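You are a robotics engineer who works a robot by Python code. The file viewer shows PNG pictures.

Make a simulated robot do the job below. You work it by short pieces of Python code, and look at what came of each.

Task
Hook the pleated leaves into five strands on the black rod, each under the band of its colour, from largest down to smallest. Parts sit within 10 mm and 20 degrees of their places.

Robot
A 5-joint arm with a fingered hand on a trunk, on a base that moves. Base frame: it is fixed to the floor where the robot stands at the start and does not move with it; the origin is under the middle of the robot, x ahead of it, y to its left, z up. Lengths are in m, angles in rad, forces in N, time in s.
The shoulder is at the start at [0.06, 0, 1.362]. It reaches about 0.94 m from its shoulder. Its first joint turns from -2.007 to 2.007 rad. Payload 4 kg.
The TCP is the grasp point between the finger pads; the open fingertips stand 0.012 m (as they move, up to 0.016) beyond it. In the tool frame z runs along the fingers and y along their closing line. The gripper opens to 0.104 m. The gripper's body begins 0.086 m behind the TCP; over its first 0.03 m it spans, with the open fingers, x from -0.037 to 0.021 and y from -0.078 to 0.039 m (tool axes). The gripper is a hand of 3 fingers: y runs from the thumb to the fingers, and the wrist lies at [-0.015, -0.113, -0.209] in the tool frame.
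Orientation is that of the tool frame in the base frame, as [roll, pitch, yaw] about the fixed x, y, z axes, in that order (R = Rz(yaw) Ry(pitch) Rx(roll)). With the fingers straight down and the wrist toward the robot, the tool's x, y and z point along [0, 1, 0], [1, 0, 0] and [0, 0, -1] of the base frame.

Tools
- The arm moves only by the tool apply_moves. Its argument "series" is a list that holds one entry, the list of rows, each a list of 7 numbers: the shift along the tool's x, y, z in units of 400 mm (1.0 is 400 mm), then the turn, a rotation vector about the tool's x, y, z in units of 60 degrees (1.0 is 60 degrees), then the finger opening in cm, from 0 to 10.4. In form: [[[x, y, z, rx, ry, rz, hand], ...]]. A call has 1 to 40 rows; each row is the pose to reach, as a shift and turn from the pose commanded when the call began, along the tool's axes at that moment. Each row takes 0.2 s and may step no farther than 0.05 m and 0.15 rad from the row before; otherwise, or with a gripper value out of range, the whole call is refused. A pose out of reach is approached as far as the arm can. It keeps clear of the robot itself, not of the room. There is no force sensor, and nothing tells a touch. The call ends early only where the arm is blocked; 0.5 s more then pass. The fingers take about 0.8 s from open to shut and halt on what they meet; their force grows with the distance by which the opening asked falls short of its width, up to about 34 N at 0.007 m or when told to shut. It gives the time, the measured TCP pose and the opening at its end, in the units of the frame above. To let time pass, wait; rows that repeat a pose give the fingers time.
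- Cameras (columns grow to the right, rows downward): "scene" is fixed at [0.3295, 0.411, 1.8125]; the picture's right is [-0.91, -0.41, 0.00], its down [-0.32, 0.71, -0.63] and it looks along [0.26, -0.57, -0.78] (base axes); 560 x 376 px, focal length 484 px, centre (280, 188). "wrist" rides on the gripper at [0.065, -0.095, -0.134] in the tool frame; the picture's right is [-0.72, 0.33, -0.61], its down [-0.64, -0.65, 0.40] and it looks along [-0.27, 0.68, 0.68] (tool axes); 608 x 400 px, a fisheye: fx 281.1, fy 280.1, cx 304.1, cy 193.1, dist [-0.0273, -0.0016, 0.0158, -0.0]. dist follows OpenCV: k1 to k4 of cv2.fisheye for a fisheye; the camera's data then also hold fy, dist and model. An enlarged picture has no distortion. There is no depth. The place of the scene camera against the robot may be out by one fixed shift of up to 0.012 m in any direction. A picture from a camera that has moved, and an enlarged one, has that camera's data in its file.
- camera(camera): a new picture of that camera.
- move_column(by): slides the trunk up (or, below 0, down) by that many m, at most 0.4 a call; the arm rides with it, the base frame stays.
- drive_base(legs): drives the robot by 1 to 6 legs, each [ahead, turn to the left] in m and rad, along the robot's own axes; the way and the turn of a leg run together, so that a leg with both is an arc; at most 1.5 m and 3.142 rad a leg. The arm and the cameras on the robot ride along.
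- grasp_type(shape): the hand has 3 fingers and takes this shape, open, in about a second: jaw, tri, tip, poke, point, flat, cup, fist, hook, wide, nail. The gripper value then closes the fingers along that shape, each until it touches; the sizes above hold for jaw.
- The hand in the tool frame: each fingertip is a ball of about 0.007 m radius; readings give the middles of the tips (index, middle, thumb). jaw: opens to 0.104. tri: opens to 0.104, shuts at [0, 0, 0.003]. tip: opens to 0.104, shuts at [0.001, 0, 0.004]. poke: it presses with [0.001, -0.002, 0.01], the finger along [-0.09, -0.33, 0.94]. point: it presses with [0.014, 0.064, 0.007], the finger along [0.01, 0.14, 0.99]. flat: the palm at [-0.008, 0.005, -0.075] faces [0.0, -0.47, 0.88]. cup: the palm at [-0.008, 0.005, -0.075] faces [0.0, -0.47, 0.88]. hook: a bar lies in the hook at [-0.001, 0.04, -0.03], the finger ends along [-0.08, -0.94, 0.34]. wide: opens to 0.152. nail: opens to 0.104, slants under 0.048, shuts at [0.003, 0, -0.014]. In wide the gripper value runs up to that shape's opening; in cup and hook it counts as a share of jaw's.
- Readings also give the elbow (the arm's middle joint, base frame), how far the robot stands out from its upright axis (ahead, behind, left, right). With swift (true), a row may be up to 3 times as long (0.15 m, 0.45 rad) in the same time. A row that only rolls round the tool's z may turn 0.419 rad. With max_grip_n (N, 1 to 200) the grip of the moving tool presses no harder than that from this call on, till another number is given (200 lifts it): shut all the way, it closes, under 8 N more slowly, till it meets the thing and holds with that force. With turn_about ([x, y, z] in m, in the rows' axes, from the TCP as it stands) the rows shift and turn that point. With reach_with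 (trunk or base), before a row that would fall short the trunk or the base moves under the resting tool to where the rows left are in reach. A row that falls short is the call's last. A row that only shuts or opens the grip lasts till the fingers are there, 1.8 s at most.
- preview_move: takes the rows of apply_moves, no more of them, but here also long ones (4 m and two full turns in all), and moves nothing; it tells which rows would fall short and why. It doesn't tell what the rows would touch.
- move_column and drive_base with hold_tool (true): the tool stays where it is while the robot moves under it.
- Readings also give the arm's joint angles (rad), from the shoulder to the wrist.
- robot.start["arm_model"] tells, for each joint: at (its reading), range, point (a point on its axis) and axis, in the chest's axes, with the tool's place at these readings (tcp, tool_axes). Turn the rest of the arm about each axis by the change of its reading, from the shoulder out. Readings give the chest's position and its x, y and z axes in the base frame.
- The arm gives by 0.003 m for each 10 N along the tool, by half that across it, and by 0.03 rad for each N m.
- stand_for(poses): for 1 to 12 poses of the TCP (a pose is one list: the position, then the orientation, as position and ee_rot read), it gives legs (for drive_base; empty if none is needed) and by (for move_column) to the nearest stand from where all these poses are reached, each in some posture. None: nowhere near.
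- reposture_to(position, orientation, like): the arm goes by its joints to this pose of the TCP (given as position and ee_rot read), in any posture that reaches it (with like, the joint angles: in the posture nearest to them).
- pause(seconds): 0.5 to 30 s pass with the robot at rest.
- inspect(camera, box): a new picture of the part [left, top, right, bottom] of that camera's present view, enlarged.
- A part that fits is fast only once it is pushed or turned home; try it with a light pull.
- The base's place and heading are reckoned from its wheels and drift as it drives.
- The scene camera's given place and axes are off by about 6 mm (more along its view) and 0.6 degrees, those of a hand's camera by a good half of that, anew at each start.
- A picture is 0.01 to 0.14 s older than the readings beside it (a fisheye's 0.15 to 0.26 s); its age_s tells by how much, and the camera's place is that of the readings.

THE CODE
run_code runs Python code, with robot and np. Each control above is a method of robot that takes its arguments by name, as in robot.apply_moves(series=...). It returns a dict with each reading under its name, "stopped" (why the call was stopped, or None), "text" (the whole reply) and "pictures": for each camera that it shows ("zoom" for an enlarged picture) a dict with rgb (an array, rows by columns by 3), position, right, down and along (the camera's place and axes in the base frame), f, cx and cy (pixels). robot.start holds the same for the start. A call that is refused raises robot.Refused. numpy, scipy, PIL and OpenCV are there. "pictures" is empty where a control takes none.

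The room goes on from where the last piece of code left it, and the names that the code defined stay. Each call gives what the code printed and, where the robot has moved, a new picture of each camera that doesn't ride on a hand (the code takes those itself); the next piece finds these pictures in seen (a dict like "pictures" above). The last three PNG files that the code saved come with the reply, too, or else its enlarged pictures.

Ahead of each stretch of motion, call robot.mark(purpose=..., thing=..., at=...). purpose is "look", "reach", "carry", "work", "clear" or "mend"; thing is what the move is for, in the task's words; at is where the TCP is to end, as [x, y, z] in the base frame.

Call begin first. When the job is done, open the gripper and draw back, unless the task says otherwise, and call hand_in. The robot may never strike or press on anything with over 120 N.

Request:
begin()

```text
The code runs in /workdir/runs/start0.
clock: 0.0
position: [0.3075, -0.5722, 1.2028]
ee_rot: [-3.14, -0.005, 0.374]
finger_gap: 0.1036
shape: jaw
fingertips: [[0.0059, 0.0578, 0.0036], [-0.0109, 0.0586, 0.0033], [-0.0003, -0.0579, 0.0021]]
joint angles: [1.189, 0.597, 0.0, 1.709, 0.0, 0.19, 0.01]
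elbow: [0.1427, -0.2032, 1.6224]
trunk travel left (down, up): [-0.875, 0.115]
robot x, y, heading: [0.0, -0.0001, 0.002]
stands out: [0.344, 0.286, 0.326, 0.651]
chest position: [-0.0002, 0.0001, 1.3634]
chest axes: [[1.0, 0.0, 0.0], [0.0, 1.0, 0.0001], [0.0, -0.0001, 1.0]]
at 0 s; pictures: scene
```

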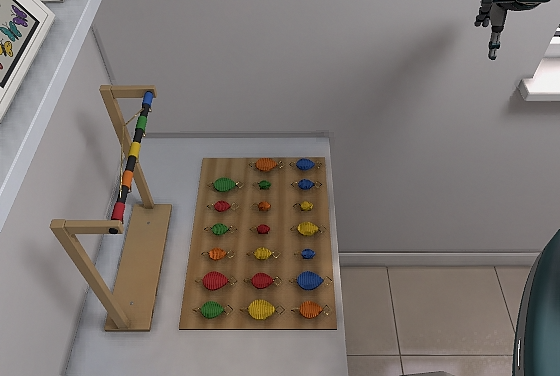

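```python
import json, pprint
from PIL import Image
s=robot.start
for k,v in s.items():
    if k!='pictures': print(k, v)
for k,v in s['pictures'].items():
    print(k,{a:b for a,b in v.items() if a!='rgb'})
def sv(p,name): Image.fromarray(p['rgb']).save(name)
r=robot.inspect(camera='scene',box=[170,145,350,340]); print(r['text']); sv(r['pictures']['zoom'],'a.png')
r=robot.inspect(camera='scene',box=[40,70,200,250]); sv(r['pictures']['zoom'],'b.png')
r=robot.camera(camera='wrist'); sv(r['pictures']['wrist'],'c.png'); print({a:b for a,b in r['pictures']['wrist'].items() if a!='rgb'})
```

```text
stopped None
text clock: 0.0
position: [0.3075, -0.5722, 1.2028]
ee_rot: [-3.14, -0.005, 0.374]
finger_gap: 0.1036
shape: jaw
fingertips: [[0.0059, 0.0578, 0.0036], [-0.0109, 0.0586, 0.0033], [-0.0003, -0.0579, 0.0021]]
joint angles: [1.189, 0.597, 0.0, 1.709, 0.0, 0.19, 0.01]
elbow: [0.1427, -0.2032, 1.6224]
trunk travel left (down, up): [-0.875, 0.115]
robot x, y, heading: [0.0, -0.0001, 0.002]
stands out: [0.344, 0.286, 0.326, 0.651]
chest position: [-0.0002, 0.0001, 1.3634]
chest axes: [[1.0, 0.0, 0.0], [0.0, 1.0, 0.0001], [0.0, -0.0001, 1.0]]
clock 0.0
position [0.3075, -0.5722, 1.2028]
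ee_rot [-3.14, -0.005, 0.374]
finger_gap 0.1036
shape jaw
fingertips [[0.0059, 0.0578, 0.0036], [-0.0109, 0.0586, 0.0033], [-0.0003, -0.0579, 0.0021]]
joint angles [1.189, 0.597, 0.0, 1.709, 0.0, 0.19, 0.01]
elbow [0.1427, -0.2032, 1.6224]
trunk travel left (down, up) [-0.875, 0.115]
robot x, y, heading [0.0, -0.0001, 0.002]
stands out [0.344, 0.286, 0.326, 0.651]
chest position [-0.0002, 0.0001, 1.3634]
chest axes [[1.0, 0.0, 0.0], [0.0, 1.0, 0.0001], [0.0, -0.0001, 1.0]]
arm_model {'at': [1.18805, 0.5962, 0.0, 1.70885, 0.0, 0.19076, 0.00977], 'range': [[-1.95477, 1.95477], [-0.31416, 2.70526], [0.0, 0.0], [0.03491, 2.56563], [0.0, 0.0], [-2.00713, 2.00713], [-3.00197, 3.00197]], 'point': [[0.06, 0.0001, -0.0999], [0.06, 0.0001, 0.0001], [0.0813, -0.0529, 0.0843], [0.1427, -0.2053, 0.2599], [0.1835, -0.3067, 0.2116], [0.2504, -0.4728, 0.0501], [0.2661, -0.5118, -0.0058]], 'axis': [[0.0, -0.0001, -1.0], [0.9276, 0.3735, 0.0], [0.0, 0.0, 0.0], [0.9276, 0.3735, 0.0], [0.0, 0.0, 0.0], [0.9276, 0.3735, 0.0], [0.2248, -0.5583, -0.7986]], 'slides': [False, False, False, False, False, False, False], 'tcp': [0.3072, -0.5724, -0.1591], 'tool_axes': [[0.9305, 0.3663, 0.0058], [0.3663, -0.9305, 0.0], [0.0054, 0.0021, -1.0]]}
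scene {'position': array([0.3295, 0.411 , 1.8125]), 'right': array([-0.9126, -0.4088,  0.    ]), 'down': array([-0.318 ,  0.7098, -0.6285]), 'along': array([ 0.2569, -0.5736, -0.7778]), 'f': 484.1, 'cx': 280.0, 'cy': 188.0, 'age_s': 0.108}
wrist {'position': array([ 0.3315, -0.4597,  1.3377]), 'right': array([-0.5525, -0.5676,  0.6103]), 'down': array([-0.8335,  0.3737, -0.407 ]), 'along': array([ 0.0029, -0.7336, -0.6796]), 'f': 281.1, 'cx': 304.1, 'cy': 193.1, 'fy': 280.1, 'dist': array([-0.0273, -0.0016,  0.0158, -0.    ]), 'model': 'fisheye', 'age_s': 0.198}
1.93 times; it has an f, cx and cy of its own
{'position': array([ 0.3315, -0.4597,  1.3377]), 'right': array([-0.5525, -0.5676,  0.6103]), 'down': array([-0.8335,  0.3737, -0.407 ]), 'along': array([ 0.0029, -0.7336, -0.6796]), 'f': 281.1, 'cx': 304.1, 'cy': 193.1, 'fy': 280.1, 'dist': array([-0.0273, -0.0016,  0.0158, -0.    ]), 'model': 'fisheye', 'age_s': 0.198}
at 0 s; pictures: a.png, b.png, c.png
```

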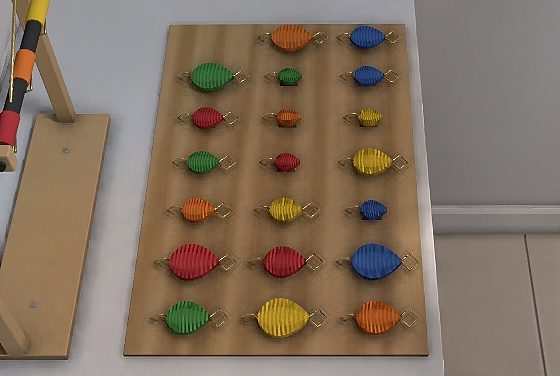

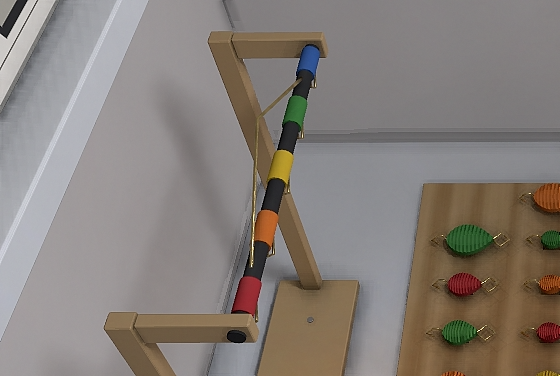

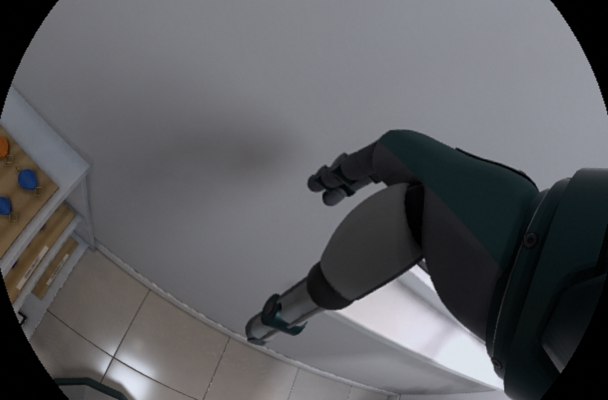

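```python
r=robot.inspect(camera='scene',box=[190,265,283,328]); print(r['text']); sv(r['pictures']['zoom'],'a.png')
r=robot.inspect(camera='scene',box=[250,265,343,328]); sv(r['pictures']['zoom'],'b.png')
r=robot.inspect(camera='scene',box=[80,165,173,235]); sv(r['pictures']['zoom'],'c.png')
```

```text
5.97 times; it has an f, cx and cy of its own
at 0 s; pictures: a.png, b.png, c.png
```

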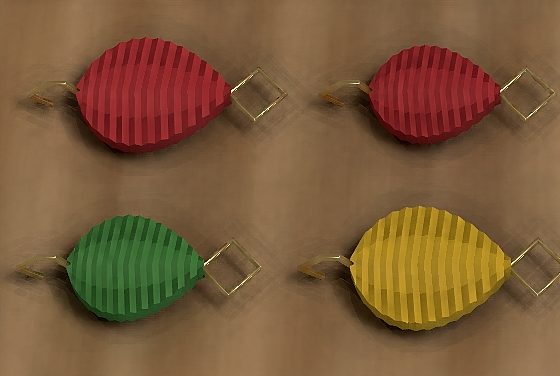

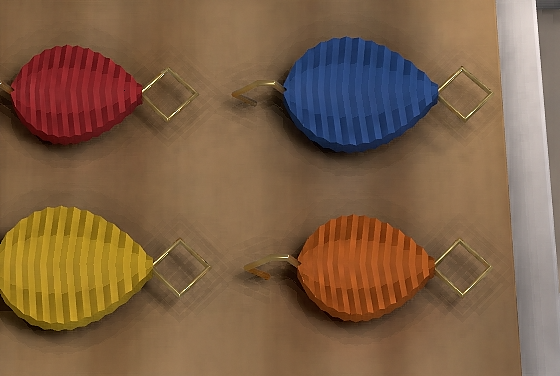

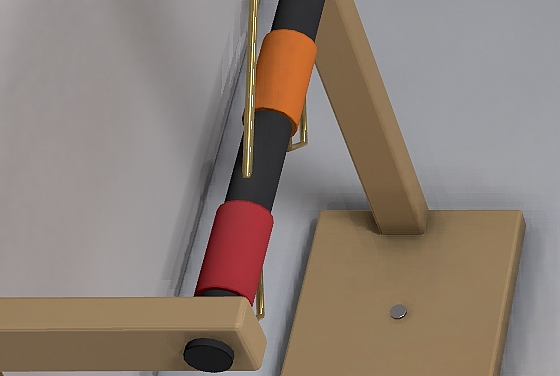

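```python
r=robot.inspect(camera='scene',box=[90,80,183,143]); print(r['text']); sv(r['pictures']['zoom'],'a.png')
r=robot.inspect(camera='scene',box=[90,125,183,188]); sv(r['pictures']['zoom'],'b.png')
r=robot.inspect(camera='scene',box=[240,195,333,268]); sv(r['pictures']['zoom'],'c.png')
```

```text
5.97 times; it has an f, cx and cy of its own
at 0 s; pictures: a.png, b.png, c.png
```

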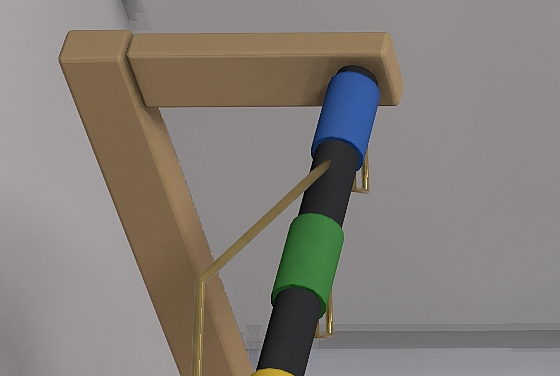

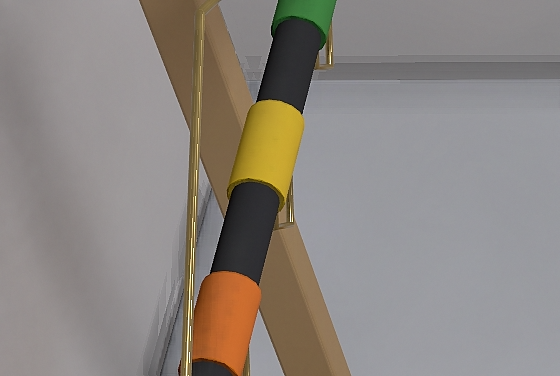

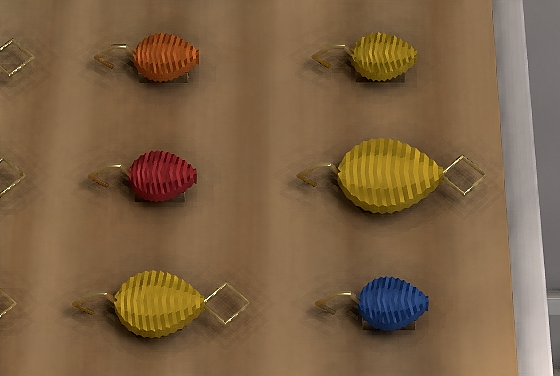

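```python
r=robot.inspect(camera='wrist',box=[0,110,120,260]); print(r['text']); sv(r['pictures']['zoom'],'a.png')
r=robot.inspect(camera='wrist',box=[220,120,440,360]); sv(r['pictures']['zoom'],'b.png')
r=robot.inspect(camera='scene',box=[440,0,540,70]); sv(r['pictures']['zoom'],'c.png')
```

```text
0.84 times; it has an f, cx and cy of its own
at 0 s; pictures: a.png, b.png, c.png
```

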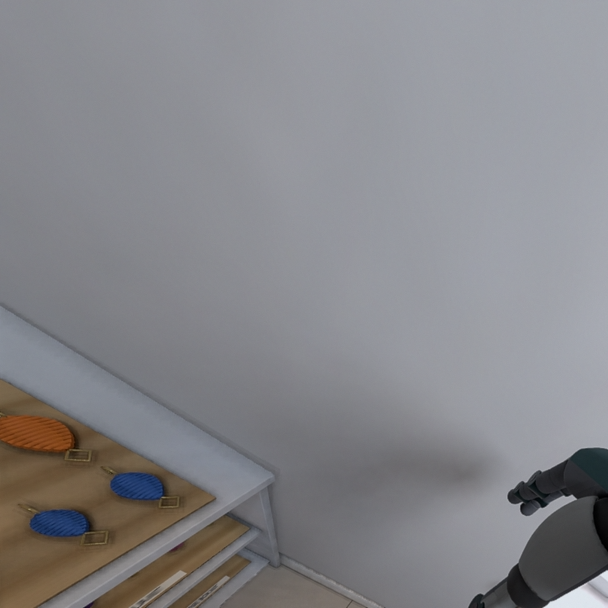

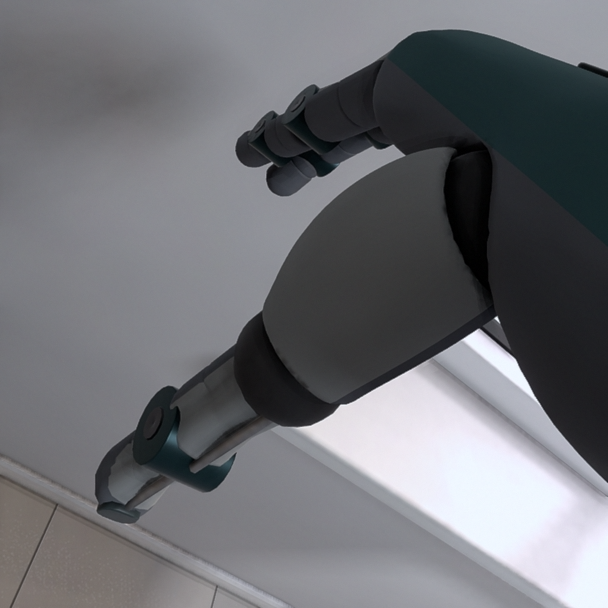

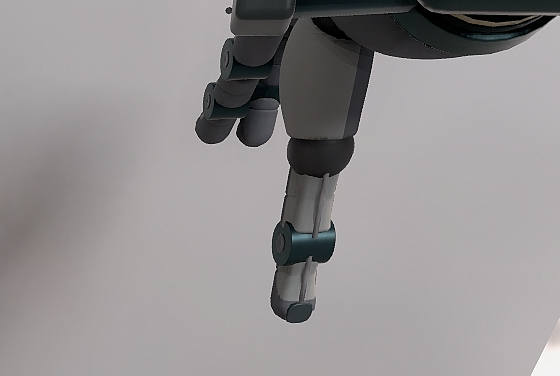

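```python
import cv2
from scipy.spatial.transform import Rotation as Rot
from scipy.optimize import least_squares
np.set_printoptions(precision=4,suppress=True,linewidth=150)
def Rcam(p): return np.array([p['right'],p['down'],p['along']]).T
def ray(p,x,y):
    if p.get('model')=='fisheye':
        K=np.array([[p['f'],0,p['cx']],[0,p['fy'],p['cy']],[0,0,1.]])
        q=cv2.fisheye.undistortPoints(np.array([[[x,y]]],float),K,np.array(p['dist'],float))[0,0]
        d=np.array([q[0],q[1],1])
    else: d=np.array([(x-p['cx'])/p['f'],(y-p['cy'])/p.get('fy',p['f']),1])
    d=Rcam(p)@d
    return np.array(p['position'],float),d/np.linalg.norm(d)
def proj(p,X):
    X=np.atleast_2d(X); c=(X-p['position'])@Rcam(p)
    if p.get('model')=='fisheye':
        r=np.hypot(c[:,0],c[:,1]); th=np.arctan2(r,c[:,2]); k=p['dist']
        td=th*(1+k[0]*th**2+k[1]*th**4+k[2]*th**6+k[3]*th**8)
        return np.c_[p['f']*td*c[:,0]/r+p['cx'],p['fy']*td*c[:,1]/r+p['cy']]
    return np.c_[p['f']*c[:,0]/c[:,2]+p['cx'],p.get('fy',p['f'])*c[:,1]/c[:,2]+p['cy']]
def tri(rays):
    A=np.zeros((3,3));b=np.zeros(3)
    for o,d in rays:
        M=np.eye(3)-np.outer(d,d);A+=M;b+=M@o
    X=np.linalg.solve(A,b)
    return X,[float(np.linalg.norm(np.cross(X-o,d))) for o,d in rays]
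def onz(p,x,y,z):
    o,d=ray(p,x,y); return o+d*(z-o[2])/d[2]
S0=robot.start['pictures']['scene']
wz=robot.inspect(camera='wrist',box=[0,110,120,260])['pictures']['zoom']
print({a:b for a,b in wz.items() if a!='rgb'})
sz=robot.inspect(camera='scene',box=[245,125,338,200])['pictures']['zoom']
print({a:b for a,b in sz.items() if a!='rgb'})
wz2=robot.inspect(camera='wrist',box=[0,140,70,230])['pictures']['zoom']
sv(sz,'a.png');sv(wz2,'b.png')
print(tri([ray(S0,325,158),ray(wz,215,498)]))
print(tri([ray(S0,330,137),ray(wz,274,477)]))
print(tri([ray(S0,305,164),ray(wz,137,486)]))
print(tri([ray(S0,306,184),ray(wz,60,523)]))
```

```text
{'position': array([ 0.3315, -0.4597,  1.3377]), 'right': array([-0.5525, -0.5676,  0.6103]), 'down': array([-0.8335,  0.3737, -0.407 ]), 'along': array([ 0.0029, -0.7336, -0.6796]), 'f': 235.3, 'cx': 504.5, 'cy': 504.5, 'age_s': 0.198}
{'position': array([0.3295, 0.411 , 1.8125]), 'right': array([-0.9126, -0.4088,  0.    ]), 'down': array([-0.318 ,  0.7098, -0.6285]), 'along': array([ 0.2569, -0.5736, -0.7778]), 'f': 2426.9, 'cx': 222.3, 'cy': 315.8, 'age_s': 0.108}
(array([ 0.5903, -0.4761,  0.8138]), [0.001585095696452247, 0.0015850956964520574])
(array([ 0.603 , -0.5533,  0.8185]), [0.000560183814653006, 0.0005601838146531169])
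(array([ 0.6276, -0.4202,  0.8277]), [0.0005921599355425887, 0.0005921599355424453])
(array([ 0.5998, -0.3583,  0.8251]), [0.0012838790506742826, 0.0012838790506742022])
at 0 s; pictures: a.png, b.png
```

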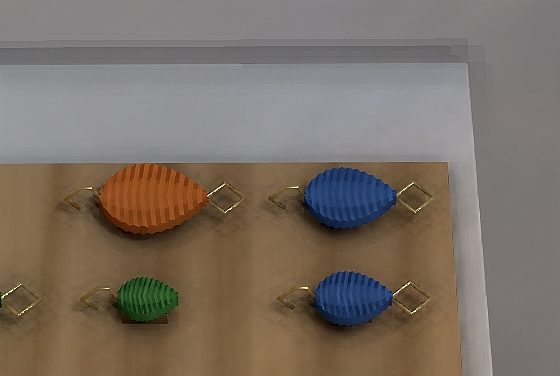

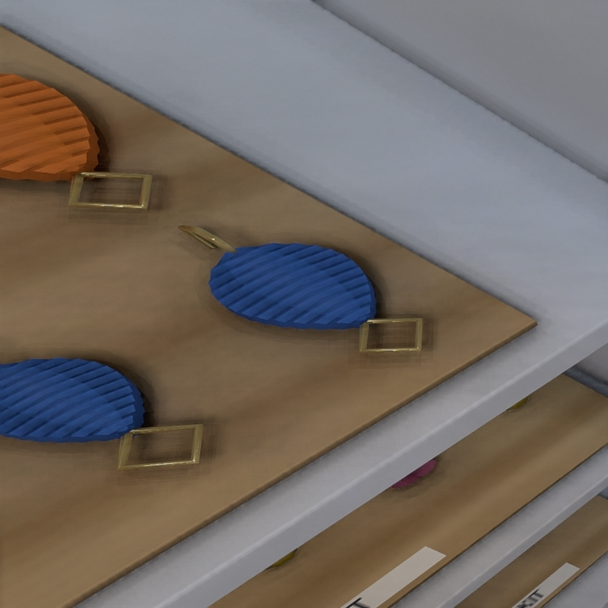

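```python
zb=0.816
for n,(x,y) in dict(b1=(203,158),b2=(325,158),b3=(336.5,329),b4=(179.5,329),t1=(330,137),t2=(347,376),s1=(147,205),s2=(171.5,205),s3=(150,330),s4=(105,330)).items():
    print(n,onz(S0,x,y,zb))
A=onz(S0,325,158,zb);B=onz(S0,336.5,329,zb);C=onz(S0,179.5,329,zb);D=onz(S0,203,158,zb)
print(np.arctan2(*(C-B)[[1,0]]),np.arctan2(*(D-A)[[1,0]]),np.arctan2(*(B-A)[[1,0]])-np.pi/2,np.arctan2(*(C-D)[[1,0]])-np.pi/2,np.linalg.norm(B-A),np.linalg.norm(C-B),np.linalg.norm(D-A))
```

```text
b1 [ 0.8983 -0.3343  0.816 ]
b2 [ 0.5881 -0.4732  0.816 ]
b3 [ 0.3894 -0.019   0.816 ]
b4 [0.6964 0.1185 0.816 ]
t1 [ 0.6042 -0.5561  0.816 ]
t2 [0.3364 0.0653 0.816 ]
s1 [ 0.948  -0.1326  0.816 ]
s2 [ 0.8905 -0.1584  0.816 ]
s3 [0.7528 0.1463 0.816 ]
s4 [0.8406 0.1856 0.816 ]
0.4211485947445537 0.4211485947445542 0.41242067980783825 0.419584444878766 0.49582147332484666 0.33633575388501735 0.33988767640139755
at 0 s; pictures: none, as the robot has not moved
```

```python
H=0.420
U=np.array([np.cos(H),np.sin(H),0]);V=np.array([-np.sin(H),np.cos(H),0]);Z=np.array([0,0,1.])
RW=np.array([U,V,Z]).T   # table frame -> base
def toW(X): return np.asarray(X)@RW
def toB(X): return np.asarray(X)@RW.T
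for n,(x,y) in dict(b1=(203,158),b2=(325,158),b3=(336.5,329),b4=(179.5,329),t1=(330,137),t2=(347,376),s1=(147,205),s2=(171.5,205),s3=(150,330),s4=(105,330)).items():
    print(n,toW(onz(S0,x,y,zb)))
leaves=[('O',266,164),('B',305,164),('G',224,184),('G',264,185),('B',306,184),('R',222,206),('O',264,206),('Y',306,206),('G',220,229),('R',263,229),('Y',308,228),('O',217,254),('Y',262,254),('B',308,254),('R',215,280),('R',262,280),('B',309,280),('G',212,310),('Y',260,309),('O',310,310)]
LZ=[]
for c,x,y in leaves:
    p=robot.inspect(camera='scene',box=[x-46,y-31,x+47,y+31])['pictures']['zoom']; LZ.append(p)
def segcol(rgb,c):
    hsv=cv2.cvtColor(rgb,cv2.COLOR_RGB2HSV).astype(int);h,s_,v=hsv[...,0],hsv[...,1],hsv[...,2]
    m={'R':((h>168)|(h<4))&(s_>130),'O':(h>=5)&(h<15)&(s_>175),'Y':(h>=19)&(h<32)&(s_>175),'G':(h>50)&(h<80)&(s_>70),'B':(h>98)&(h<120)&(s_>100)}[c]&(v>35)
    m=cv2.morphologyEx(m.astype(np.uint8),cv2.MORPH_CLOSE,np.ones((3,3),np.uint8))
    return cv2.morphologyEx(m,cv2.MORPH_OPEN,np.ones((5,5),np.uint8))
LI=[]
for (c,x,y),p in zip(leaves,LZ):
    m=segcol(p['rgb'],c); n,lab,st,ce=cv2.connectedComponentsWithStats(m)
    k=1+np.argmin([np.hypot(*(ce[i]-[280,188]))+(1e3 if st[i,4]<500 else 0) for i in range(1,n)])
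    cs=max(cv2.findContours((lab==k).astype(np.uint8),cv2.RETR_EXTERNAL,cv2.CHAIN_APPROX_NONE)[0],key=len)[:,0]
    P=toW(np.array([onz(p,a,b,zb+0.01) for a,b in cs]))
    lo,hi=P.min(0),P.max(0)
    LI.append((c,lo,hi))
    print(c,x,y,'u %.4f %.4f v %.4f  len %.4f wid %.4f'%(lo[0],hi[0],(lo[1]+hi[1])/2,hi[0]-lo[0],hi[1]-lo[1]), 'uc %.4f'%((lo[0]+hi[0])/2))
```

```text
b1 [ 0.684  -0.6715  0.816 ]
b2 [ 0.3441 -0.6719  0.816 ]
b3 [ 0.3478 -0.1761  0.816 ]
b4 [ 0.6842 -0.1757  0.816 ]
t1 [ 0.3249 -0.7541  0.816 ]
t2 [ 0.3338 -0.0776  0.816 ]
s1 [ 0.8115 -0.5077  0.816 ]
s2 [ 0.7485 -0.5077  0.816 ]
s3 [ 0.747  -0.1734  0.816 ]
s4 [ 0.8433 -0.1733  0.816 ]
O 266 164 u 0.4781 0.5370 v -0.6368  len 0.0589 wid 0.0538 uc 0.5076
B 305 164 u 0.3752 0.4245 v -0.6389  len 0.0492 wid 0.0436 uc 0.3998
G 224 184 u 0.5860 0.6441 v -0.5674  len 0.0581 wid 0.0492 uc 0.6150
G 264 185 u 0.4931 0.5242 v -0.5679  len 0.0311 wid 0.0277 uc 0.5086
B 306 184 u 0.3801 0.4210 v -0.5686  len 0.0410 wid 0.0357 uc 0.4006
R 222 206 u 0.5958 0.6363 v -0.4965  len 0.0405 wid 0.0353 uc 0.6160
O 264 206 u 0.4930 0.5258 v -0.4964  len 0.0329 wid 0.0306 uc 0.5094
Y 306 206 u 0.3853 0.4183 v -0.4975  len 0.0330 wid 0.0285 uc 0.4018
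G 220 229 u 0.5963 0.6363 v -0.4262  len 0.0400 wid 0.0338 uc 0.6163
R 263 229 u 0.4933 0.5251 v -0.4265  len 0.0318 wid 0.0284 uc 0.5092
Y 308 228 u 0.3759 0.4262 v -0.4270  len 0.0503 wid 0.0426 uc 0.4010
O 217 254 u 0.5955 0.6379 v -0.3549  len 0.0424 wid 0.0376 uc 0.6167
Y 262 254 u 0.4884 0.5301 v -0.3561  len 0.0417 wid 0.0354 uc 0.5093
B 308 254 u 0.3860 0.4184 v -0.3564  len 0.0324 wid 0.0277 uc 0.4022
R 215 280 u 0.5868 0.6452 v -0.2856  len 0.0584 wid 0.0478 uc 0.6160
R 262 280 u 0.4846 0.5336 v -0.2857  len 0.0490 wid 0.0411 uc 0.5091
B 309 280 u 0.3718 0.4304 v -0.2861  len 0.0587 wid 0.0482 uc 0.4011
G 212 310 u 0.5918 0.6412 v -0.2153  len 0.0494 wid 0.0402 uc 0.6165
Y 260 309 u 0.4795 0.5390 v -0.2153  len 0.0595 wid 0.0483 uc 0.5093
O 310 310 u 0.3766 0.4312 v -0.2148  len 0.0546 wid 0.0425 uc 0.4039
at 0 s; pictures: 034_zoom.png, 035_zoom.png, 036_zoom.png
```

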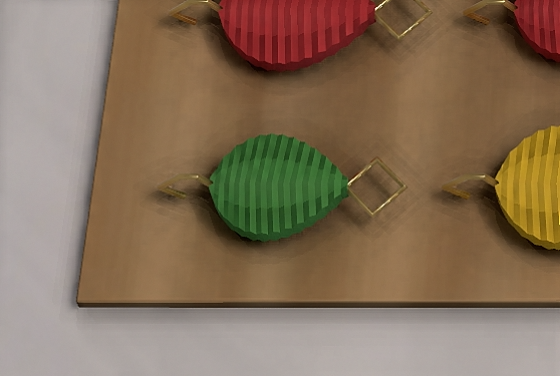

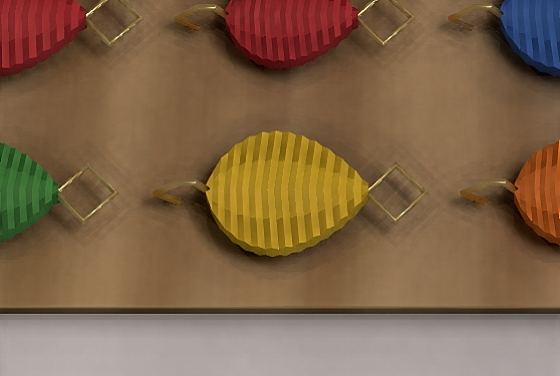

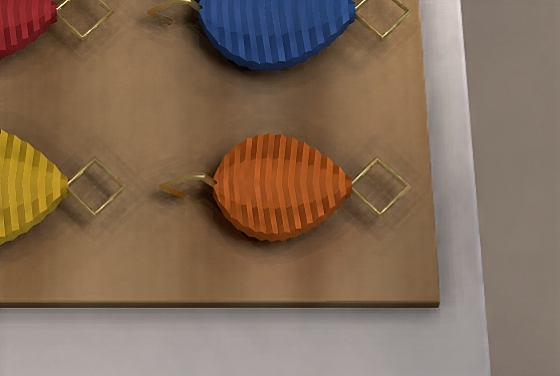

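```python
pa=robot.inspect(camera='scene',box=[40,200,200,340])['pictures']['zoom']; sv(pa,'a.png')
pb=robot.inspect(camera='scene',box=[80,75,200,225])['pictures']['zoom']; sv(pb,'b.png')
pc=robot.inspect(camera='scene',box=[330,200,560,376])['pictures']['zoom']; sv(pc,'c.png')
print(toW(S0['position']))
def onplaneW(p,x,y,ax,val):
    o,d=ray(p,x,y);o=toW(o);d=toW(d);return o+d*(val-o[ax])/d[ax]
for n,(x,y) in dict(top=(58,224),rodend=(113.5,230.5)).items():
    for vv in (-0.18,-0.19,-0.2): print(n,onplaneW(S0,x,y,1,vv))
print(toW(onz(S0,122,327,0.83)),toW(onz(S0,148,208,0.83)))
```

```text
[0.4685 0.2409 1.8125]
top [ 0.8075 -0.18    1.2038]
top [ 0.8155 -0.19    1.1893]
top [ 0.8236 -0.2     1.1748]
rodend [ 0.7275 -0.18    1.1862]
rodend [ 0.7337 -0.19    1.1713]
rodend [ 0.7398 -0.2     1.1564]
[ 0.8035 -0.1741  0.83  ] [ 0.8025 -0.4877  0.83  ]
at 0 s; pictures: a.png, b.png, c.png
```

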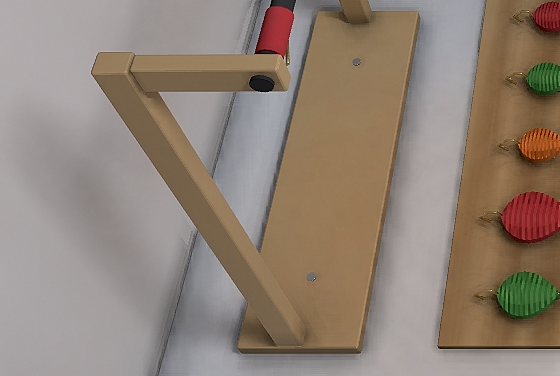

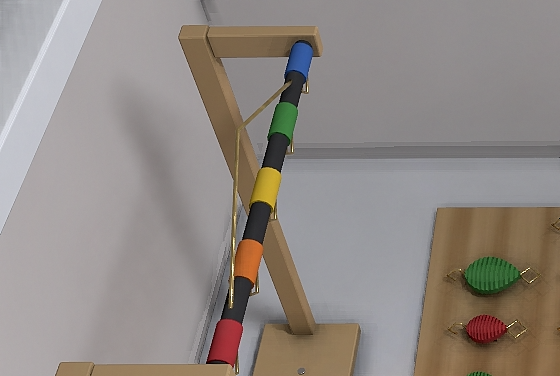

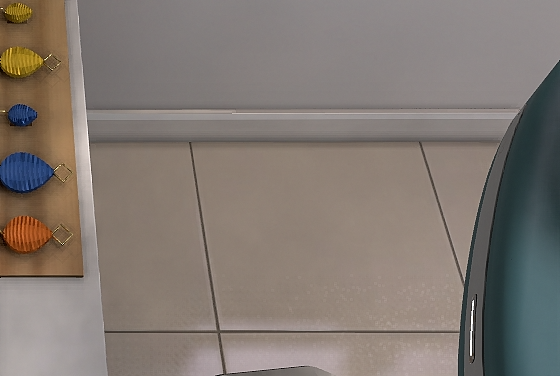

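```python
for n,(x,y) in dict(B=(299,60),G=(283,121),Y=(266,187),O=(248,260),R=(226,342)).items():
    print(n,toW(onz(pb,x,y,1.19)))
for n,(x,y) in dict(B=(307,92),G=(292,151),Y=(275,218),O=(257,292),R=(237,372)).items():
    print('eye',n,onplaneW(pb,x,y,0,0.725))
print(toW(onz(pb,192,32,1.2)),toW(onz(pa,114,62,1.2)),toW(onz(pb,302,333,0.83)),toW(onz(pa,290,345,0.83)))
print('wall',toW(onz(pc,300,141,0)), 'base',toW(onz(pc,275,366,0.3)),toW(onz(pc,275,366,0.2)))
AM=robot.start['arm_model']
idx=[0,1,3,5,6]
q0=np.array(AM['at'])[idx];PT=np.array(AM['point'])[idx];AX=np.array(AM['axis'])[idx];AX/=np.linalg.norm(AX,axis=1)[:,None]
RNG=np.array(AM['range'])[idx]
T0R=Rot.from_matrix(np.array(AM['tool_axes']).T).as_matrix();T0p=np.array(AM['tcp'])
def fk(q,full=False):
    R=np.eye(3);t=np.zeros(3);pts=[]
    for i in range(5):
        pts.append(R@PT[i]+t)
        Ri=Rot.from_rotvec(AX[i]*(q[i]-q0[i])).as_matrix()
        t=R@(PT[i]-Ri@PT[i])+t;R=R@Ri
    if full: return R@T0p+t,R@T0R,pts
    return R@T0p+t,R@T0R
p,R,pts=fk(np.zeros(5),True);print(p,R,np.array(pts))
print(T0R.T@AX[4],T0R.T@(PT[3]-T0p),T0R.T@(PT[4]-T0p))
```

```text
B [ 0.7264 -0.4842  1.19  ]
G [ 0.7264 -0.4161  1.19  ]
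Y [ 0.7262 -0.349   1.19  ]
O [ 0.7255 -0.2819  1.19  ]
R [ 0.7259 -0.2139  1.19  ]
eye B [ 0.725  -0.4785  1.1621]
eye G [ 0.725  -0.4122  1.1627]
eye Y [ 0.725  -0.3437  1.1633]
eye O [ 0.725  -0.2763  1.1625]
eye R [ 0.725  -0.2097  1.1627]
[ 0.8113 -0.5054  1.2   ] [ 0.8098 -0.1843  1.2   ] [ 0.8006 -0.4882  0.83  ] [ 0.7992 -0.1709  0.83  ]
wall [-0.2047 -0.7974  0.    ] base [ 0.018  -0.2569  0.3   ] [-0.0118 -0.2898  0.2   ]
[0.0953 0.0153 0.9295] [[ 0.     -0.7986  0.6019]
 [ 1.      0.     -0.    ]
 [-0.      0.6019  0.7986]] [[ 0.06    0.0001 -0.0999]
 [ 0.06    0.0001  0.0001]
 [ 0.0974  0.0001  0.3394]
 [ 0.0599  0.0001  0.694 ]
 [ 0.06    0.0001  0.764 ]]
[0.     0.6018 0.7986] [-0.0152 -0.1135 -0.2093] [-0.0152 -0.0714 -0.1534]
at 0 s; pictures: none, as the robot has not moved
```

```python
def crop(p,box,sc):
    im=Image.fromarray(p['rgb']).crop(box); return im.resize((im.width*sc,im.height*sc),Image.BICUBIC)
ims=[]
for i in (0,1,3,7,14,18):
    p=LZ[i];c,lo,hi=LI[i]
    x,y=proj(p,toB([hi[0]+0.008,(lo[1]+hi[1])/2,zb+0.01]))[0].astype(int)
    ims.append(crop(p,(x-40,y-30,x+40,y+30),5)); print(i,x-40,y-30)
M=Image.new('RGB',(1200,600))
for k,im in enumerate(ims): M.paste(im,(400*(k%3),300*(k//3)))
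M.save('a.png')
w3=robot.inspect(camera='wrist',box=[10,162,44,196]);print(w3['text']);w3=w3['pictures']['zoom'];sv(w3,'b.png')
```

```text
0 154 163
1 168 160
3 189 155
7 182 157
14 139 162
18 141 162
5.14 times; it has an f, cx and cy of its own
at 0 s; pictures: a.png, b.png
```

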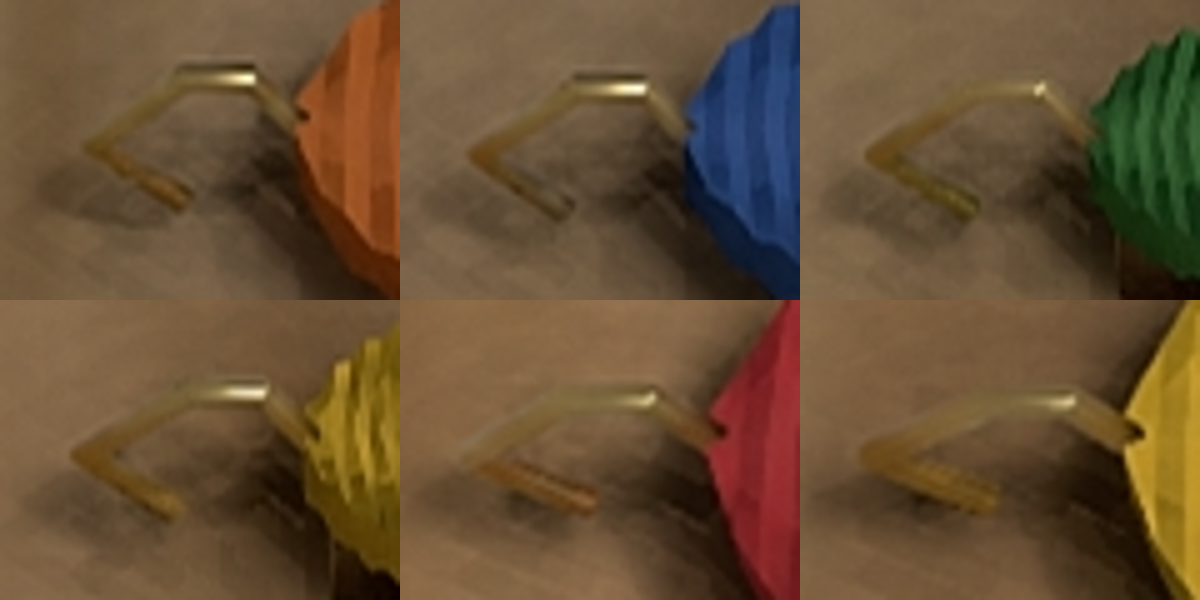

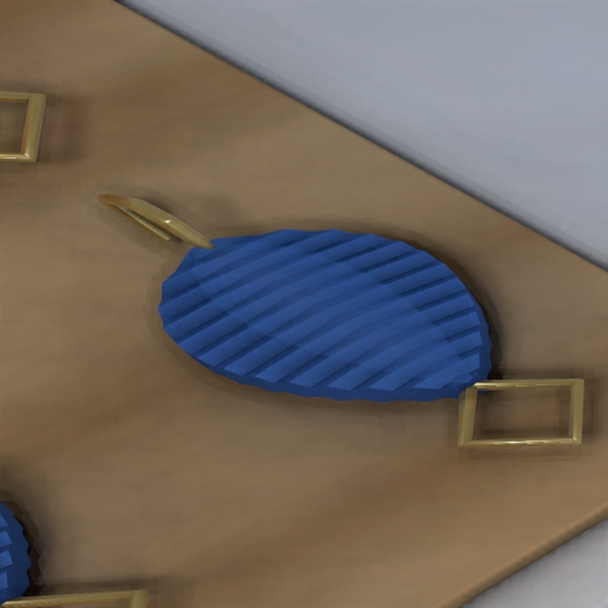

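```python
offs={0:(154,163),1:(168,160),3:(189,155),7:(182,157),14:(139,162),18:(141,162)}
pts={0:[(303,120),(252,74),(183,74),(90,148),(188,203)],1:[(692,130),(645,85),(577,85),(474,155),(570,212)],3:[(1095,138),(1042,90),(975,92),(872,155),(975,210)],
7:[(315,438),(264,391),(195,391),(77,455),(180,511)],14:[(722,435),(653,400),(562,400),(465,462),(595,503)],18:[(1142,436),(1073,401),(985,402),(866,455),(995,500)]}
for k,i in enumerate(offs):
    c,lo,hi=LI[i];vv=(lo[1]+hi[1])/2
    P=np.array([onplaneW(LZ[i],offs[i][0]+(x-400*(k%3))/5,offs[i][1]+(y-300*(k//3))/5,1,vv) for x,y in pts[i]])
    print(i,P[0],((P-P[0])[:,[0,2]]*1000).round(1).tolist())
# eye of B2 in wrist zoom
print([toW(onz(w3,x,y,0.826)) for x,y in [(467,385),(579,383),(577,441),(464,441)]])
print([toW(onz(sz,x,y,0.826)) for x,y in [(396,197),(414,183),(433,197),(415,212)]])
print('hook',tri([ray(w3,102,198),ray(LZ[1],168+74/5,160+155/5)]),'eye',tri([ray(w3,577,441),ray(sz,433,197)]))
```

```text
0 [ 0.5356 -0.6368  0.8307] [[0.0, 0.0], [4.3, 6.2], [10.5, 6.2], [19.4, -3.8], [10.9, -11.3]]
1 [ 0.4242 -0.6389  0.8291] [[0.0, 0.0], [4.4, 6.1], [10.5, 6.1], [19.7, -3.4], [10.8, -11.2]]
3 [ 0.5241 -0.5679  0.8279] [[0.0, 0.0], [4.4, 6.6], [10.2, 6.3], [19.6, -2.4], [10.9, -10.0]]
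7 [ 0.4167 -0.4975  0.8282] [[0.0, 0.0], [4.5, 6.6], [10.3, 6.6], [20.0, -2.4], [11.1, -10.3]]
14 [ 0.6439 -0.2856  0.8285] [[0.0, 0.0], [4.5, 5.4], [11.3, 5.4], [19.9, -4.3], [11.0, -10.8]]
18 [ 0.5368 -0.2153  0.8288] [[0.0, 0.0], [4.7, 5.8], [11.0, 5.6], [20.1, -3.2], [11.2, -10.8]]
[array([ 0.3771, -0.641 ,  0.826 ]), array([ 0.3664, -0.6518,  0.826 ]), array([ 0.3557, -0.6414,  0.826 ]), array([ 0.3671, -0.6314,  0.826 ])]
[array([ 0.3749, -0.6394,  0.826 ]), array([ 0.3646, -0.6497,  0.826 ]), array([ 0.3548, -0.6395,  0.826 ]), array([ 0.3651, -0.6286,  0.826 ])]
hook (array([ 0.6665, -0.4038,  0.8239]), [8.392152612556173e-06, 8.392152612647368e-06]) eye (array([ 0.5857, -0.4404,  0.8253]), [0.0008967286456257358, 0.0008967286456254873])
at 0 s; pictures: none, as the robot has not moved
```

```python
w4=robot.inspect(camera='wrist',box=[10,260,170,400])['pictures']['zoom'];sv(w4,'a.png')
pd_=robot.inspect(camera='scene',box=[380,320,473,376])['pictures']['zoom'];sv(pd_,'b.png')
W0=robot.camera(camera='wrist')['pictures']['wrist']
for z in (0.1,0.2,0.3):
    print(z,[onz(W0,x,y,z).round(3).tolist() for x,y in [(57,379),(90,378),(110,385),(130,398)]],[onz(S0,x,y,z).round(3).tolist() for x,y in [(405,375),(440,371),(452,375)]])
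print(toW(onz(W0,95,247,0.0)),toW(onz(W0,20,325,0.0)))
```

```text
0.1 [[0.262, -0.098, 0.1], [0.195, -0.218, 0.1], [0.127, -0.269, 0.1], [0.038, -0.299, 0.1]] [[0.159, -0.269, 0.1], [0.051, -0.332, 0.1], [0.01, -0.335, 0.1]]
0.2 [[0.268, -0.127, 0.2], [0.206, -0.237, 0.2], [0.144, -0.284, 0.2], [0.062, -0.312, 0.2]] [[0.169, -0.229, 0.2], [0.068, -0.288, 0.2], [0.029, -0.292, 0.2]]
0.3 [[0.273, -0.156, 0.3], [0.217, -0.257, 0.3], [0.16, -0.3, 0.3], [0.085, -0.325, 0.3]] [[0.179, -0.189, 0.3], [0.084, -0.245, 0.3], [0.048, -0.248, 0.3]]
[ 0.3668 -0.7733  0.    ] [ 0.4543 -0.2636  0.    ]
at 0 s; pictures: a.png, b.png
```

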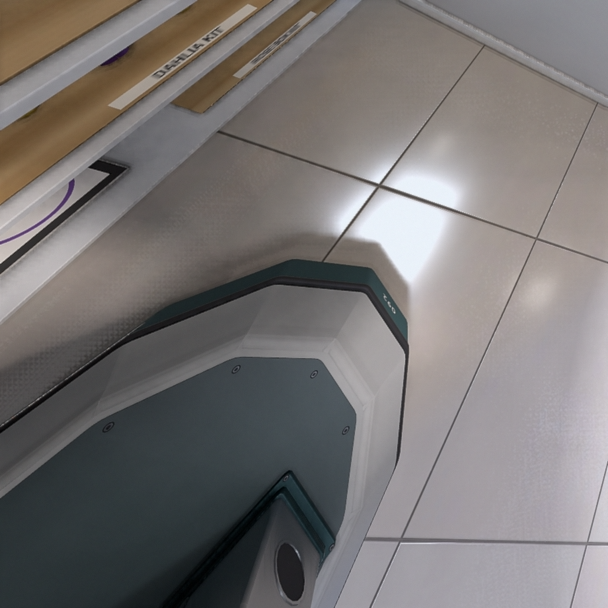

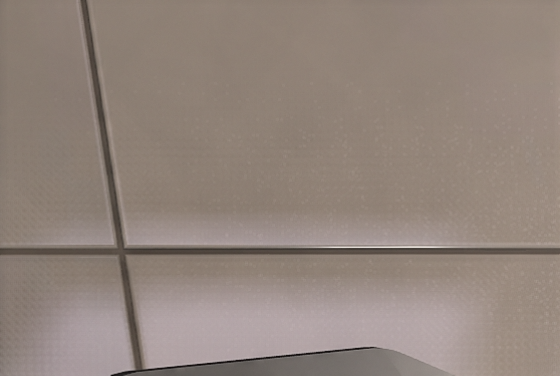

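```python
def Rz(a): return Rot.from_rotvec([0,0,a]).as_matrix()
def Ry(a): return Rot.from_rotvec([0,a,0]).as_matrix()
def Rx(a): return Rot.from_rotvec([a,0,0]).as_matrix()
aT=np.array([0,0.6018,0.7986]);aT/=np.linalg.norm(aT); wT=np.array([-0.0152,-0.1135,-0.2093])
SH=toW([0.06,0.0,0.0])
RT0=np.array([[0,-aT[2],aT[1]],[1,0,0],[0,aT[1],aT[2]]])   # tool at zero joints
def ori(az,pit,rol): return Rz(az)@Ry(pit)@Rz(rol)@RT0
def unori(R):
    M=R@RT0.T; return Rot.from_matrix(M).as_euler('ZYZ')
def feas(p,pit,rol):
    w=Ry(pit)@Rz(rol)@RT0@wT
    d=p[:2]-SH[:2]
    az=np.arctan2(d[1],d[0])+np.arcsin(w[1]/np.linalg.norm(d))
    return ori(az,pit,rol)
def azerr(p,R):
    w=p+R@wT-SH;a=R@aT
    return np.arctan2(w[0]*a[1]-w[1]*a[0],w[0]*a[0]+w[1]*a[1])
def ik(p,R,zs):
    w=p+R@wT-SH;r=np.hypot(w[0],w[1]);h=w[2]-zs
    l1=np.hypot(0.0374,0.3393);l2=np.hypot(0.0375,0.3546);o1=np.arctan2(0.0374,0.3393);o2=np.arctan2(0.0375,0.3546)
    D=np.hypot(r,h);c=(D*D-l1*l1-l2*l2)/(2*l1*l2)
    if c>1: return None
    e=np.arccos(c);s1=np.arctan2(r,h)-np.arctan2(l2*np.sin(e),l1+l2*np.cos(e))
    az,pit,rol=unori(R)
    q2=s1-o1;q3=e+o1+o2
    return np.array([-(az+H),q2,q3,pit-q2-q3,rol])
def meas(r): return toW(r['position']),RW.T@Rot.from_euler('xyz',r['ee_rot']).as_matrix()
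p,R=meas(robot.start);print(p,unori(R),azerr(p,R),ik(p,R,1.3634))
for a in (0.01,0.02,0.04,0.08,-0.01,-0.02,-0.04,-0.08):
    r=robot.preview_move(series=[[[0,0,0,0,0,a/(np.pi/3),10.4]]]);print(a,r['text'][:400])
```

```text
[ 0.0475 -0.6479  1.2028] [-1.6101  2.4974  0.0083] -0.003335511268876117 [1.1901 0.5985 1.7089 0.19   0.0083]
0.01 every row is in reach
fingertips at the last pose, as now bent (base frame): [[0.333, -0.625, 1.2], [0.318, -0.632, 1.199], [0.286, -0.517, 1.201]]
0.02 every row is in reach
fingertips at the last pose, as now bent (base frame): [[0.333, -0.625, 1.2], [0.317, -0.632, 1.199], [0.287, -0.517, 1.201]]
0.04 every row is in reach
fingertips at the last pose, as now bent (base frame): [[0.332, -0.625, 1.2], [0.316, -0.632, 1.199], [0.288, -0.517, 1.201]]
0.08 would fall short: row 1 (row 1: the arm can't take that pose from this posture; short by 0.002 m and 0.052 rad; no clear posture reaches the last pose from here; it does with the tool turned by [0.506, 0.157, 0.0] rad about the base axes; with reach_with the robot looks for a place from which the rows are in reach)
fingertips at the last pose, as now bent (base frame): [[0.33, -0.626, 1.2], [0.314
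-0.01 every row is in reach
fingertips at the last pose, as now bent (base frame): [[0.335, -0.624, 1.2], [0.319, -0.631, 1.199], [0.285, -0.518, 1.201]]
-0.02 every row is in reach
fingertips at the last pose, as now bent (base frame): [[0.335, -0.624, 1.2], [0.32, -0.631, 1.199], [0.284, -0.518, 1.201]]
-0.04 every row is in reach
fingertips at the last pose, as now bent (base frame): [[0.336, -0.623, 1.2], [0.321, -0.631, 1.199], [0.283, -0.518, 1.201]]
-0.08 would fall short: row 1 (row 1: the arm can't take that pose from this posture; short by 0.001 m and 0.052 rad; no clear posture reaches the last pose from here; with reach_with the robot looks for a place from which the rows are in reach)
fingertips at the last pose, as now bent (base frame): [[0.338, -0.622, 1.2], [0.323, -0.63, 1.199], [0.281, -0.519, 1.201]]
at 0 s; pictures: scene
```

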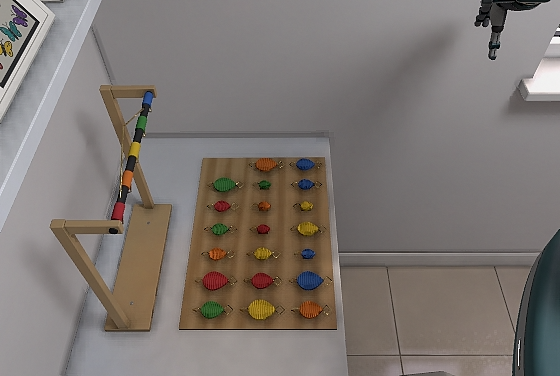

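```python
prof={}
for i in (14,18,16,17,15,12,13,9):
    c,x,y=leaves[i];p=LZ[i]
    m=segcol(p['rgb'],c); n,lab,st,ce=cv2.connectedComponentsWithStats(m)
    k=1+np.argmin([np.hypot(*(ce[j]-[280,188]))+(1e3 if st[j,4]<500 else 0) for j in range(1,n)])
    cs=max(cv2.findContours((lab==k).astype(np.uint8),cv2.RETR_EXTERNAL,cv2.CHAIN_APPROX_NONE)[0],key=len)[:,0]
    P=toW(np.array([onz(p,a,b,zb+0.01) for a,b in cs]));lo,hi=P.min(0),P.max(0)
    s_=(hi[0]-P[:,0])/(hi[0]-lo[0]);ss=np.array([0.02,0.05,.1,.2,.3,.4,.5,.6,.7,.8,.9,.95,.98])
    w=[np.ptp(P[abs(s_-t)<0.015,1])/2*1000 for t in ss];print(c,round((hi[0]-lo[0])*1000,1),np.round(w,1))
```

```text
R 58.4 [ 6.7 10.7 14.5 19.7 22.6 23.9 23.7 22.4 19.5 15.3 10.3  7.5  5. ]
Y 59.5 [ 5.6  9.9 14.7 19.5 22.6 24.1 23.8 22.2 19.5 15.3 10.   7.5  5. ]
B 58.7 [ 7.5 11.1 14.9 19.7 23.1 24.1 23.7 22.2 18.9 14.7  9.9  6.7  4.8]
G 49.4 [ 5.8  8.9 12.2 16.4 19.1 20.1 19.9 18.7 16.  12.6  8.3  6.   4.1]
R 49.0 [ 7.1 10.1 13.  17.2 19.7 20.6 20.1 19.1 16.6 13.2  9.   6.7  4.6]
Y 41.7 [ 5.2  7.5 10.7 14.3 16.6 17.7 17.5 16.3 14.1 11.1  7.5  5.9  4.3]
B 32.4 [ 2.9  6.1  8.6 11.6 12.9 13.8 13.6 12.9 11.1  8.9  6.1  4.1  3.6]
R 31.8 [ 5.6  7.4  9.1 11.8 13.7 14.2 14.  13.2 11.3  8.8  6.1  4.7  3.7]
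at 0 s; pictures: none, as the robot has not moved
```

```python
from scipy.interpolate import PchipInterpolator as PCH
from scipy.optimize import brentq
_s=np.array([0,.005,.02,.05,.1,.2,.3,.4,.5,.6,.7,.8,.9,.95,1.]);_w=np.array([0,.13,.26,.42,.6,.82,.95,1,.99,.93,.81,.63,.41,.29,.1])
WP=PCH(_s,_w)
LEN={1:.0585,2:.0497,3:.041,4:.032};HW={1:.0235,2:.020,3:.0167,4:.0132}
def outline(k,n=120):
    s=(1-np.cos(np.linspace(0,np.pi,n)))/2;e=LEN[k]*(0.5-s);w=HW[k]*WP(s)
    return np.r_[np.c_[e,w],np.c_[e,-w][::-1]]      # leaf frame, origin = middle of the body
cell={'R1':(2,1),'R2':(1,1),'R3':(2,4),'R4':(1,3),'O1':(1,6),'O2':(0,0),'O3':(2,2),'O4':(1,4),'Y1':(1,0),'Y2':(0,3),'Y3':(1,2),'Y4':(0,4),'G1':(2,5),'G2':(2,0),'G3':(2,3),'G4':(1,5),'B1':(0,1),'B2':(0,6),'B3':(0,5),'B4':(0,2)}
POS={n:np.array([0.4013+0.1075*i,-0.2152-0.0705*j,0.826]) for n,(i,j) in cell.items()}
def gripR(g,al):
    y=np.array([np.sin(g),-np.cos(g),0]);x0=np.array([np.cos(g),np.sin(g),0]);z=-np.cos(al)*Z+np.sin(al)*x0
    return np.array([np.cross(y,z),y,z]).T
def contacts(k,g,al,off):
    O=outline(k,400);y=np.array([np.sin(g),-np.cos(g)]);x0=np.array([np.cos(g),np.sin(g)])
    a=O@x0;b=O@y;out=[]
    for xx,sg in ((0.006,1),(-0.011,1),(0,-1)):
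        xc=off+xx*np.cos(al)+0.0035*np.sin(al);m=abs(a-xc)<0.007
        h=sg*b[m]+np.sqrt(0.007**2-(a[m]-xc)**2);j=np.argmax(h)
        out.append((xc,sg*h[j],np.arcsin((xc-a[m][j])/0.007)))
    return np.array(out)
def grip(k,g,al):
    off=brentq(lambda o:contacts(k,g,al,o)[0,1]-contacts(k,g,al,o)[1,1],-0.004,0.010)
    c=contacts(k,g,al,off);mid=(c[0,1]+c[2,1])/2
    p=off*np.array([np.cos(g),np.sin(g),0])+mid*np.array([np.sin(g),-np.cos(g),0])
    return p,gripR(g,al),c[0,1]-c[2,1]-0.014,c
def plan_grip(n,P=None,yaw=0.,gmax=38):
    k=int(n[1]);P=POS[n] if P is None else P
    def e(g,al):
        p,R,_,_=grip(k,g,al);return azerr(P+Rz(yaw)@p,Rz(yaw)@R)
    al=0.;g=brentq(lambda g:e(g,0),0.3,1.25) if e(1.25,0)*e(0.3,0)<0 else 1.25
    gm=np.radians(gmax)
    if g>gm:
        am=np.radians(22)
        if e(gm,am)*e(gm,0)<0: g=gm;al=brentq(lambda a:e(gm,a),0,am)
        else: al=am;g=brentq(lambda g:e(g,am),gm,1.2)
    return (g,al)+grip(k,g,al)
EYE0={c:np.array([0.725,-0.2097-0.0672*i,1.1627+0.0105]) for i,c in enumerate('ROYGB')}
def hangR(be,yaw,rol=0): return Rz(yaw)@Rx(rol)@Ry(-be)
def solve_hang(apexW,apexL,gp,gR,be,rol=0):
    def pose(yaw):
        RL=hangR(be,yaw,rol);return apexW+RL@(gp-apexL),RL@gR
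    yaw=brentq(lambda y:azerr(*pose(y)),-0.9,0.9);return pose(yaw)+(yaw,)
ZS=1.15
for n in [c+str(k) for k in (1,2,3,4) for c in 'ROYGB']:
    k=int(n[1]);g,al,gp,gR,w,c=plan_grip(n)
    E=EYE0[n[0]]-Z*sum(LEN[j]+0.0197+0.021-0.003 for j in range(1,k))
    for be in np.radians(np.arange(90,40,-2)):
        p,R,yaw=solve_hang(E-0.008*Z,np.array([LEN[k]/2+0.0197,0,0]),gp,gR,be)
        if (p+R@wT)[2]>0.885: break
    print(n,'g %.0f al %.0f w %.1f'%(np.degrees(g),np.degrees(al),w*1e3),(gp*1e3).round(1)[:2],np.degrees(c[:,2]).round(),'be %.0f yaw %.0f wz %.3f'%(np.degrees(be),np.degrees(yaw),(p+R@wT)[2]),np.round(ik(POS[n]+gp,gR,ZS),2),np.round(ik(p,R,ZS),2))
```

```text
R1 g 38 al 20 w 46.9 [5.1 1.7] [ 13. -12.   9.] be 90 yaw 4 wz 0.984 [ 0.06  0.94  1.75 -0.27  0.55] [-0.1   1.05  1.63 -1.74  1.15]
O1 g 36 al 0 w 46.7 [6.1 2.4] [ 12. -15.   9.] be 90 yaw 8 wz 1.044 [0.53 1.3  0.86 0.33 0.  ] [-0.01  0.89  1.75 -1.42  1.05]
Y1 g 38 al 21 w 46.9 [5.  1.7] [ 12. -12.   9.] be 90 yaw -7 wz 0.980 [ 0.04  0.79  2.21 -0.6   0.58] [ 0.07  1.15  1.4  -1.63  1.16]
G1 g 38 al 5 w 46.8 [5.9 2.4] [ 14. -15.  11.] be 90 yaw -4 wz 1.025 [0.37 1.38 0.71 0.4  0.15] [ 0.15  1.05  1.44 -1.37  1.05]
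B1 g 38 al 10 w 46.8 [5.6 2.2] [ 13. -14.  10.] be 90 yaw -10 wz 1.013 [ 0.27  0.72  2.35 -0.59  0.27] [ 0.22  1.18  1.2  -1.31  1.08]
R2 g 38 al 15 w 39.5 [4.6 1.9] [ 15. -16.  11.] be 90 yaw 6 wz 0.904 [ 0.15  0.81  2.08 -0.44  0.43] [-0.1   1.25  1.53 -1.78  1.12]
O2 g 38 al 16 w 39.5 [4.6 1.9] [ 15. -16.  11.] be 90 yaw 0 wz 0.903 [ 0.15  0.72  2.48 -0.76  0.43] [-0.01  1.28  1.44 -1.72  1.12]
Y2 g 38 al 1 w 39.4 [5.3 2.5] [ 17. -17.  10.] be 90 yaw 2 wz 0.944 [ 0.46  0.8   2.02 -0.32  0.03] [ 0.07  1.18  1.49 -1.5   1.02]
G2 g 42 al 22 w 39.8 [4.3 1.8] [ 15. -14.  13.] be 88 yaw -15 wz 0.891 [-0.04  0.9   1.87 -0.37  0.59] [ 0.15  1.45  1.07 -1.58  1.07]
B2 g 29 al 0 w 39.0 [5.4 1.9] [ 16. -17.  11.] be 90 yaw -3 wz 0.962 [ 0.65  1.11  1.27  0.11 -0.  ] [ 0.22  1.26  1.22 -1.2   1.16]
R3 g 38 al 8 w 32.4 [4.1 2.1] [ 19. -21.  10.] be 78 yaw 6 wz 0.887 [0.3  1.19 1.12 0.17 0.23] [-0.09  1.25  1.64 -1.61  0.97]
O3 g 38 al 15 w 32.5 [3.8 1.8] [ 18. -21.  10.] be 72 yaw -3 wz 0.889 [ 0.15  0.99  1.59 -0.13  0.43] [-0.    1.26  1.58 -1.55  0.99]
Y3 g 38 al 11 w 32.4 [4. 2.] [ 18. -21.  11.] be 76 yaw -5 wz 0.887 [ 0.25  0.85  1.93 -0.3   0.3 ] [ 0.08  1.31  1.45 -1.47  0.98]
G3 g 38 al 11 w 32.4 [4. 2.] [ 18. -21.  11.] be 74 yaw -10 wz 0.893 [0.23 1.07 1.39 0.01 0.32] [ 0.15  1.34  1.33 -1.36  0.97]
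B3 g 32 al 0 w 32.2 [4.6 2.1] [ 19. -20.  10.] be 86 yaw -5 wz 0.888 [ 0.6   0.98  1.57 -0.05  0.  ] [ 0.22  1.44  1.08 -1.22  1.07]
R4 g 38 al 7 w 24.8 [3.4 2.1] [ 23. -23.  10.] be 60 yaw 6 wz 0.891 [ 0.33  0.91  1.75 -0.17  0.19] [-0.09  1.23  1.7  -1.35  0.83]
O4 g 38 al 3 w 24.8 [3.5 2.3] [ 22. -24.  11.] be 62 yaw 3 wz 0.891 [ 0.41  1.    1.53 -0.03  0.1 ] [-0.    1.25  1.62 -1.28  0.81]
Y4 g 35 al 0 w 24.8 [3.8 2.3] [ 23. -24.  10.] be 66 yaw 1 wz 0.888 [ 0.54  0.88  1.81 -0.2  -0.  ] [ 0.08  1.29  1.5  -1.21  0.84]
G4 g 38 al 1 w 24.8 [3.7 2.4] [ 22. -23.  11.] be 64 yaw -5 wz 0.890 [0.47 1.12 1.26 0.12 0.02] [ 0.16  1.33  1.37 -1.12  0.79]
B4 g 38 al 5 w 24.8 [3.5 2.2] [ 22. -23.  11.] be 62 yaw -11 wz 0.887 [ 0.38  0.75  2.2  -0.45  0.14] [ 0.23  1.4   1.19 -1.02  0.82]
at 0 s; pictures: none, as the robot has not moved
```

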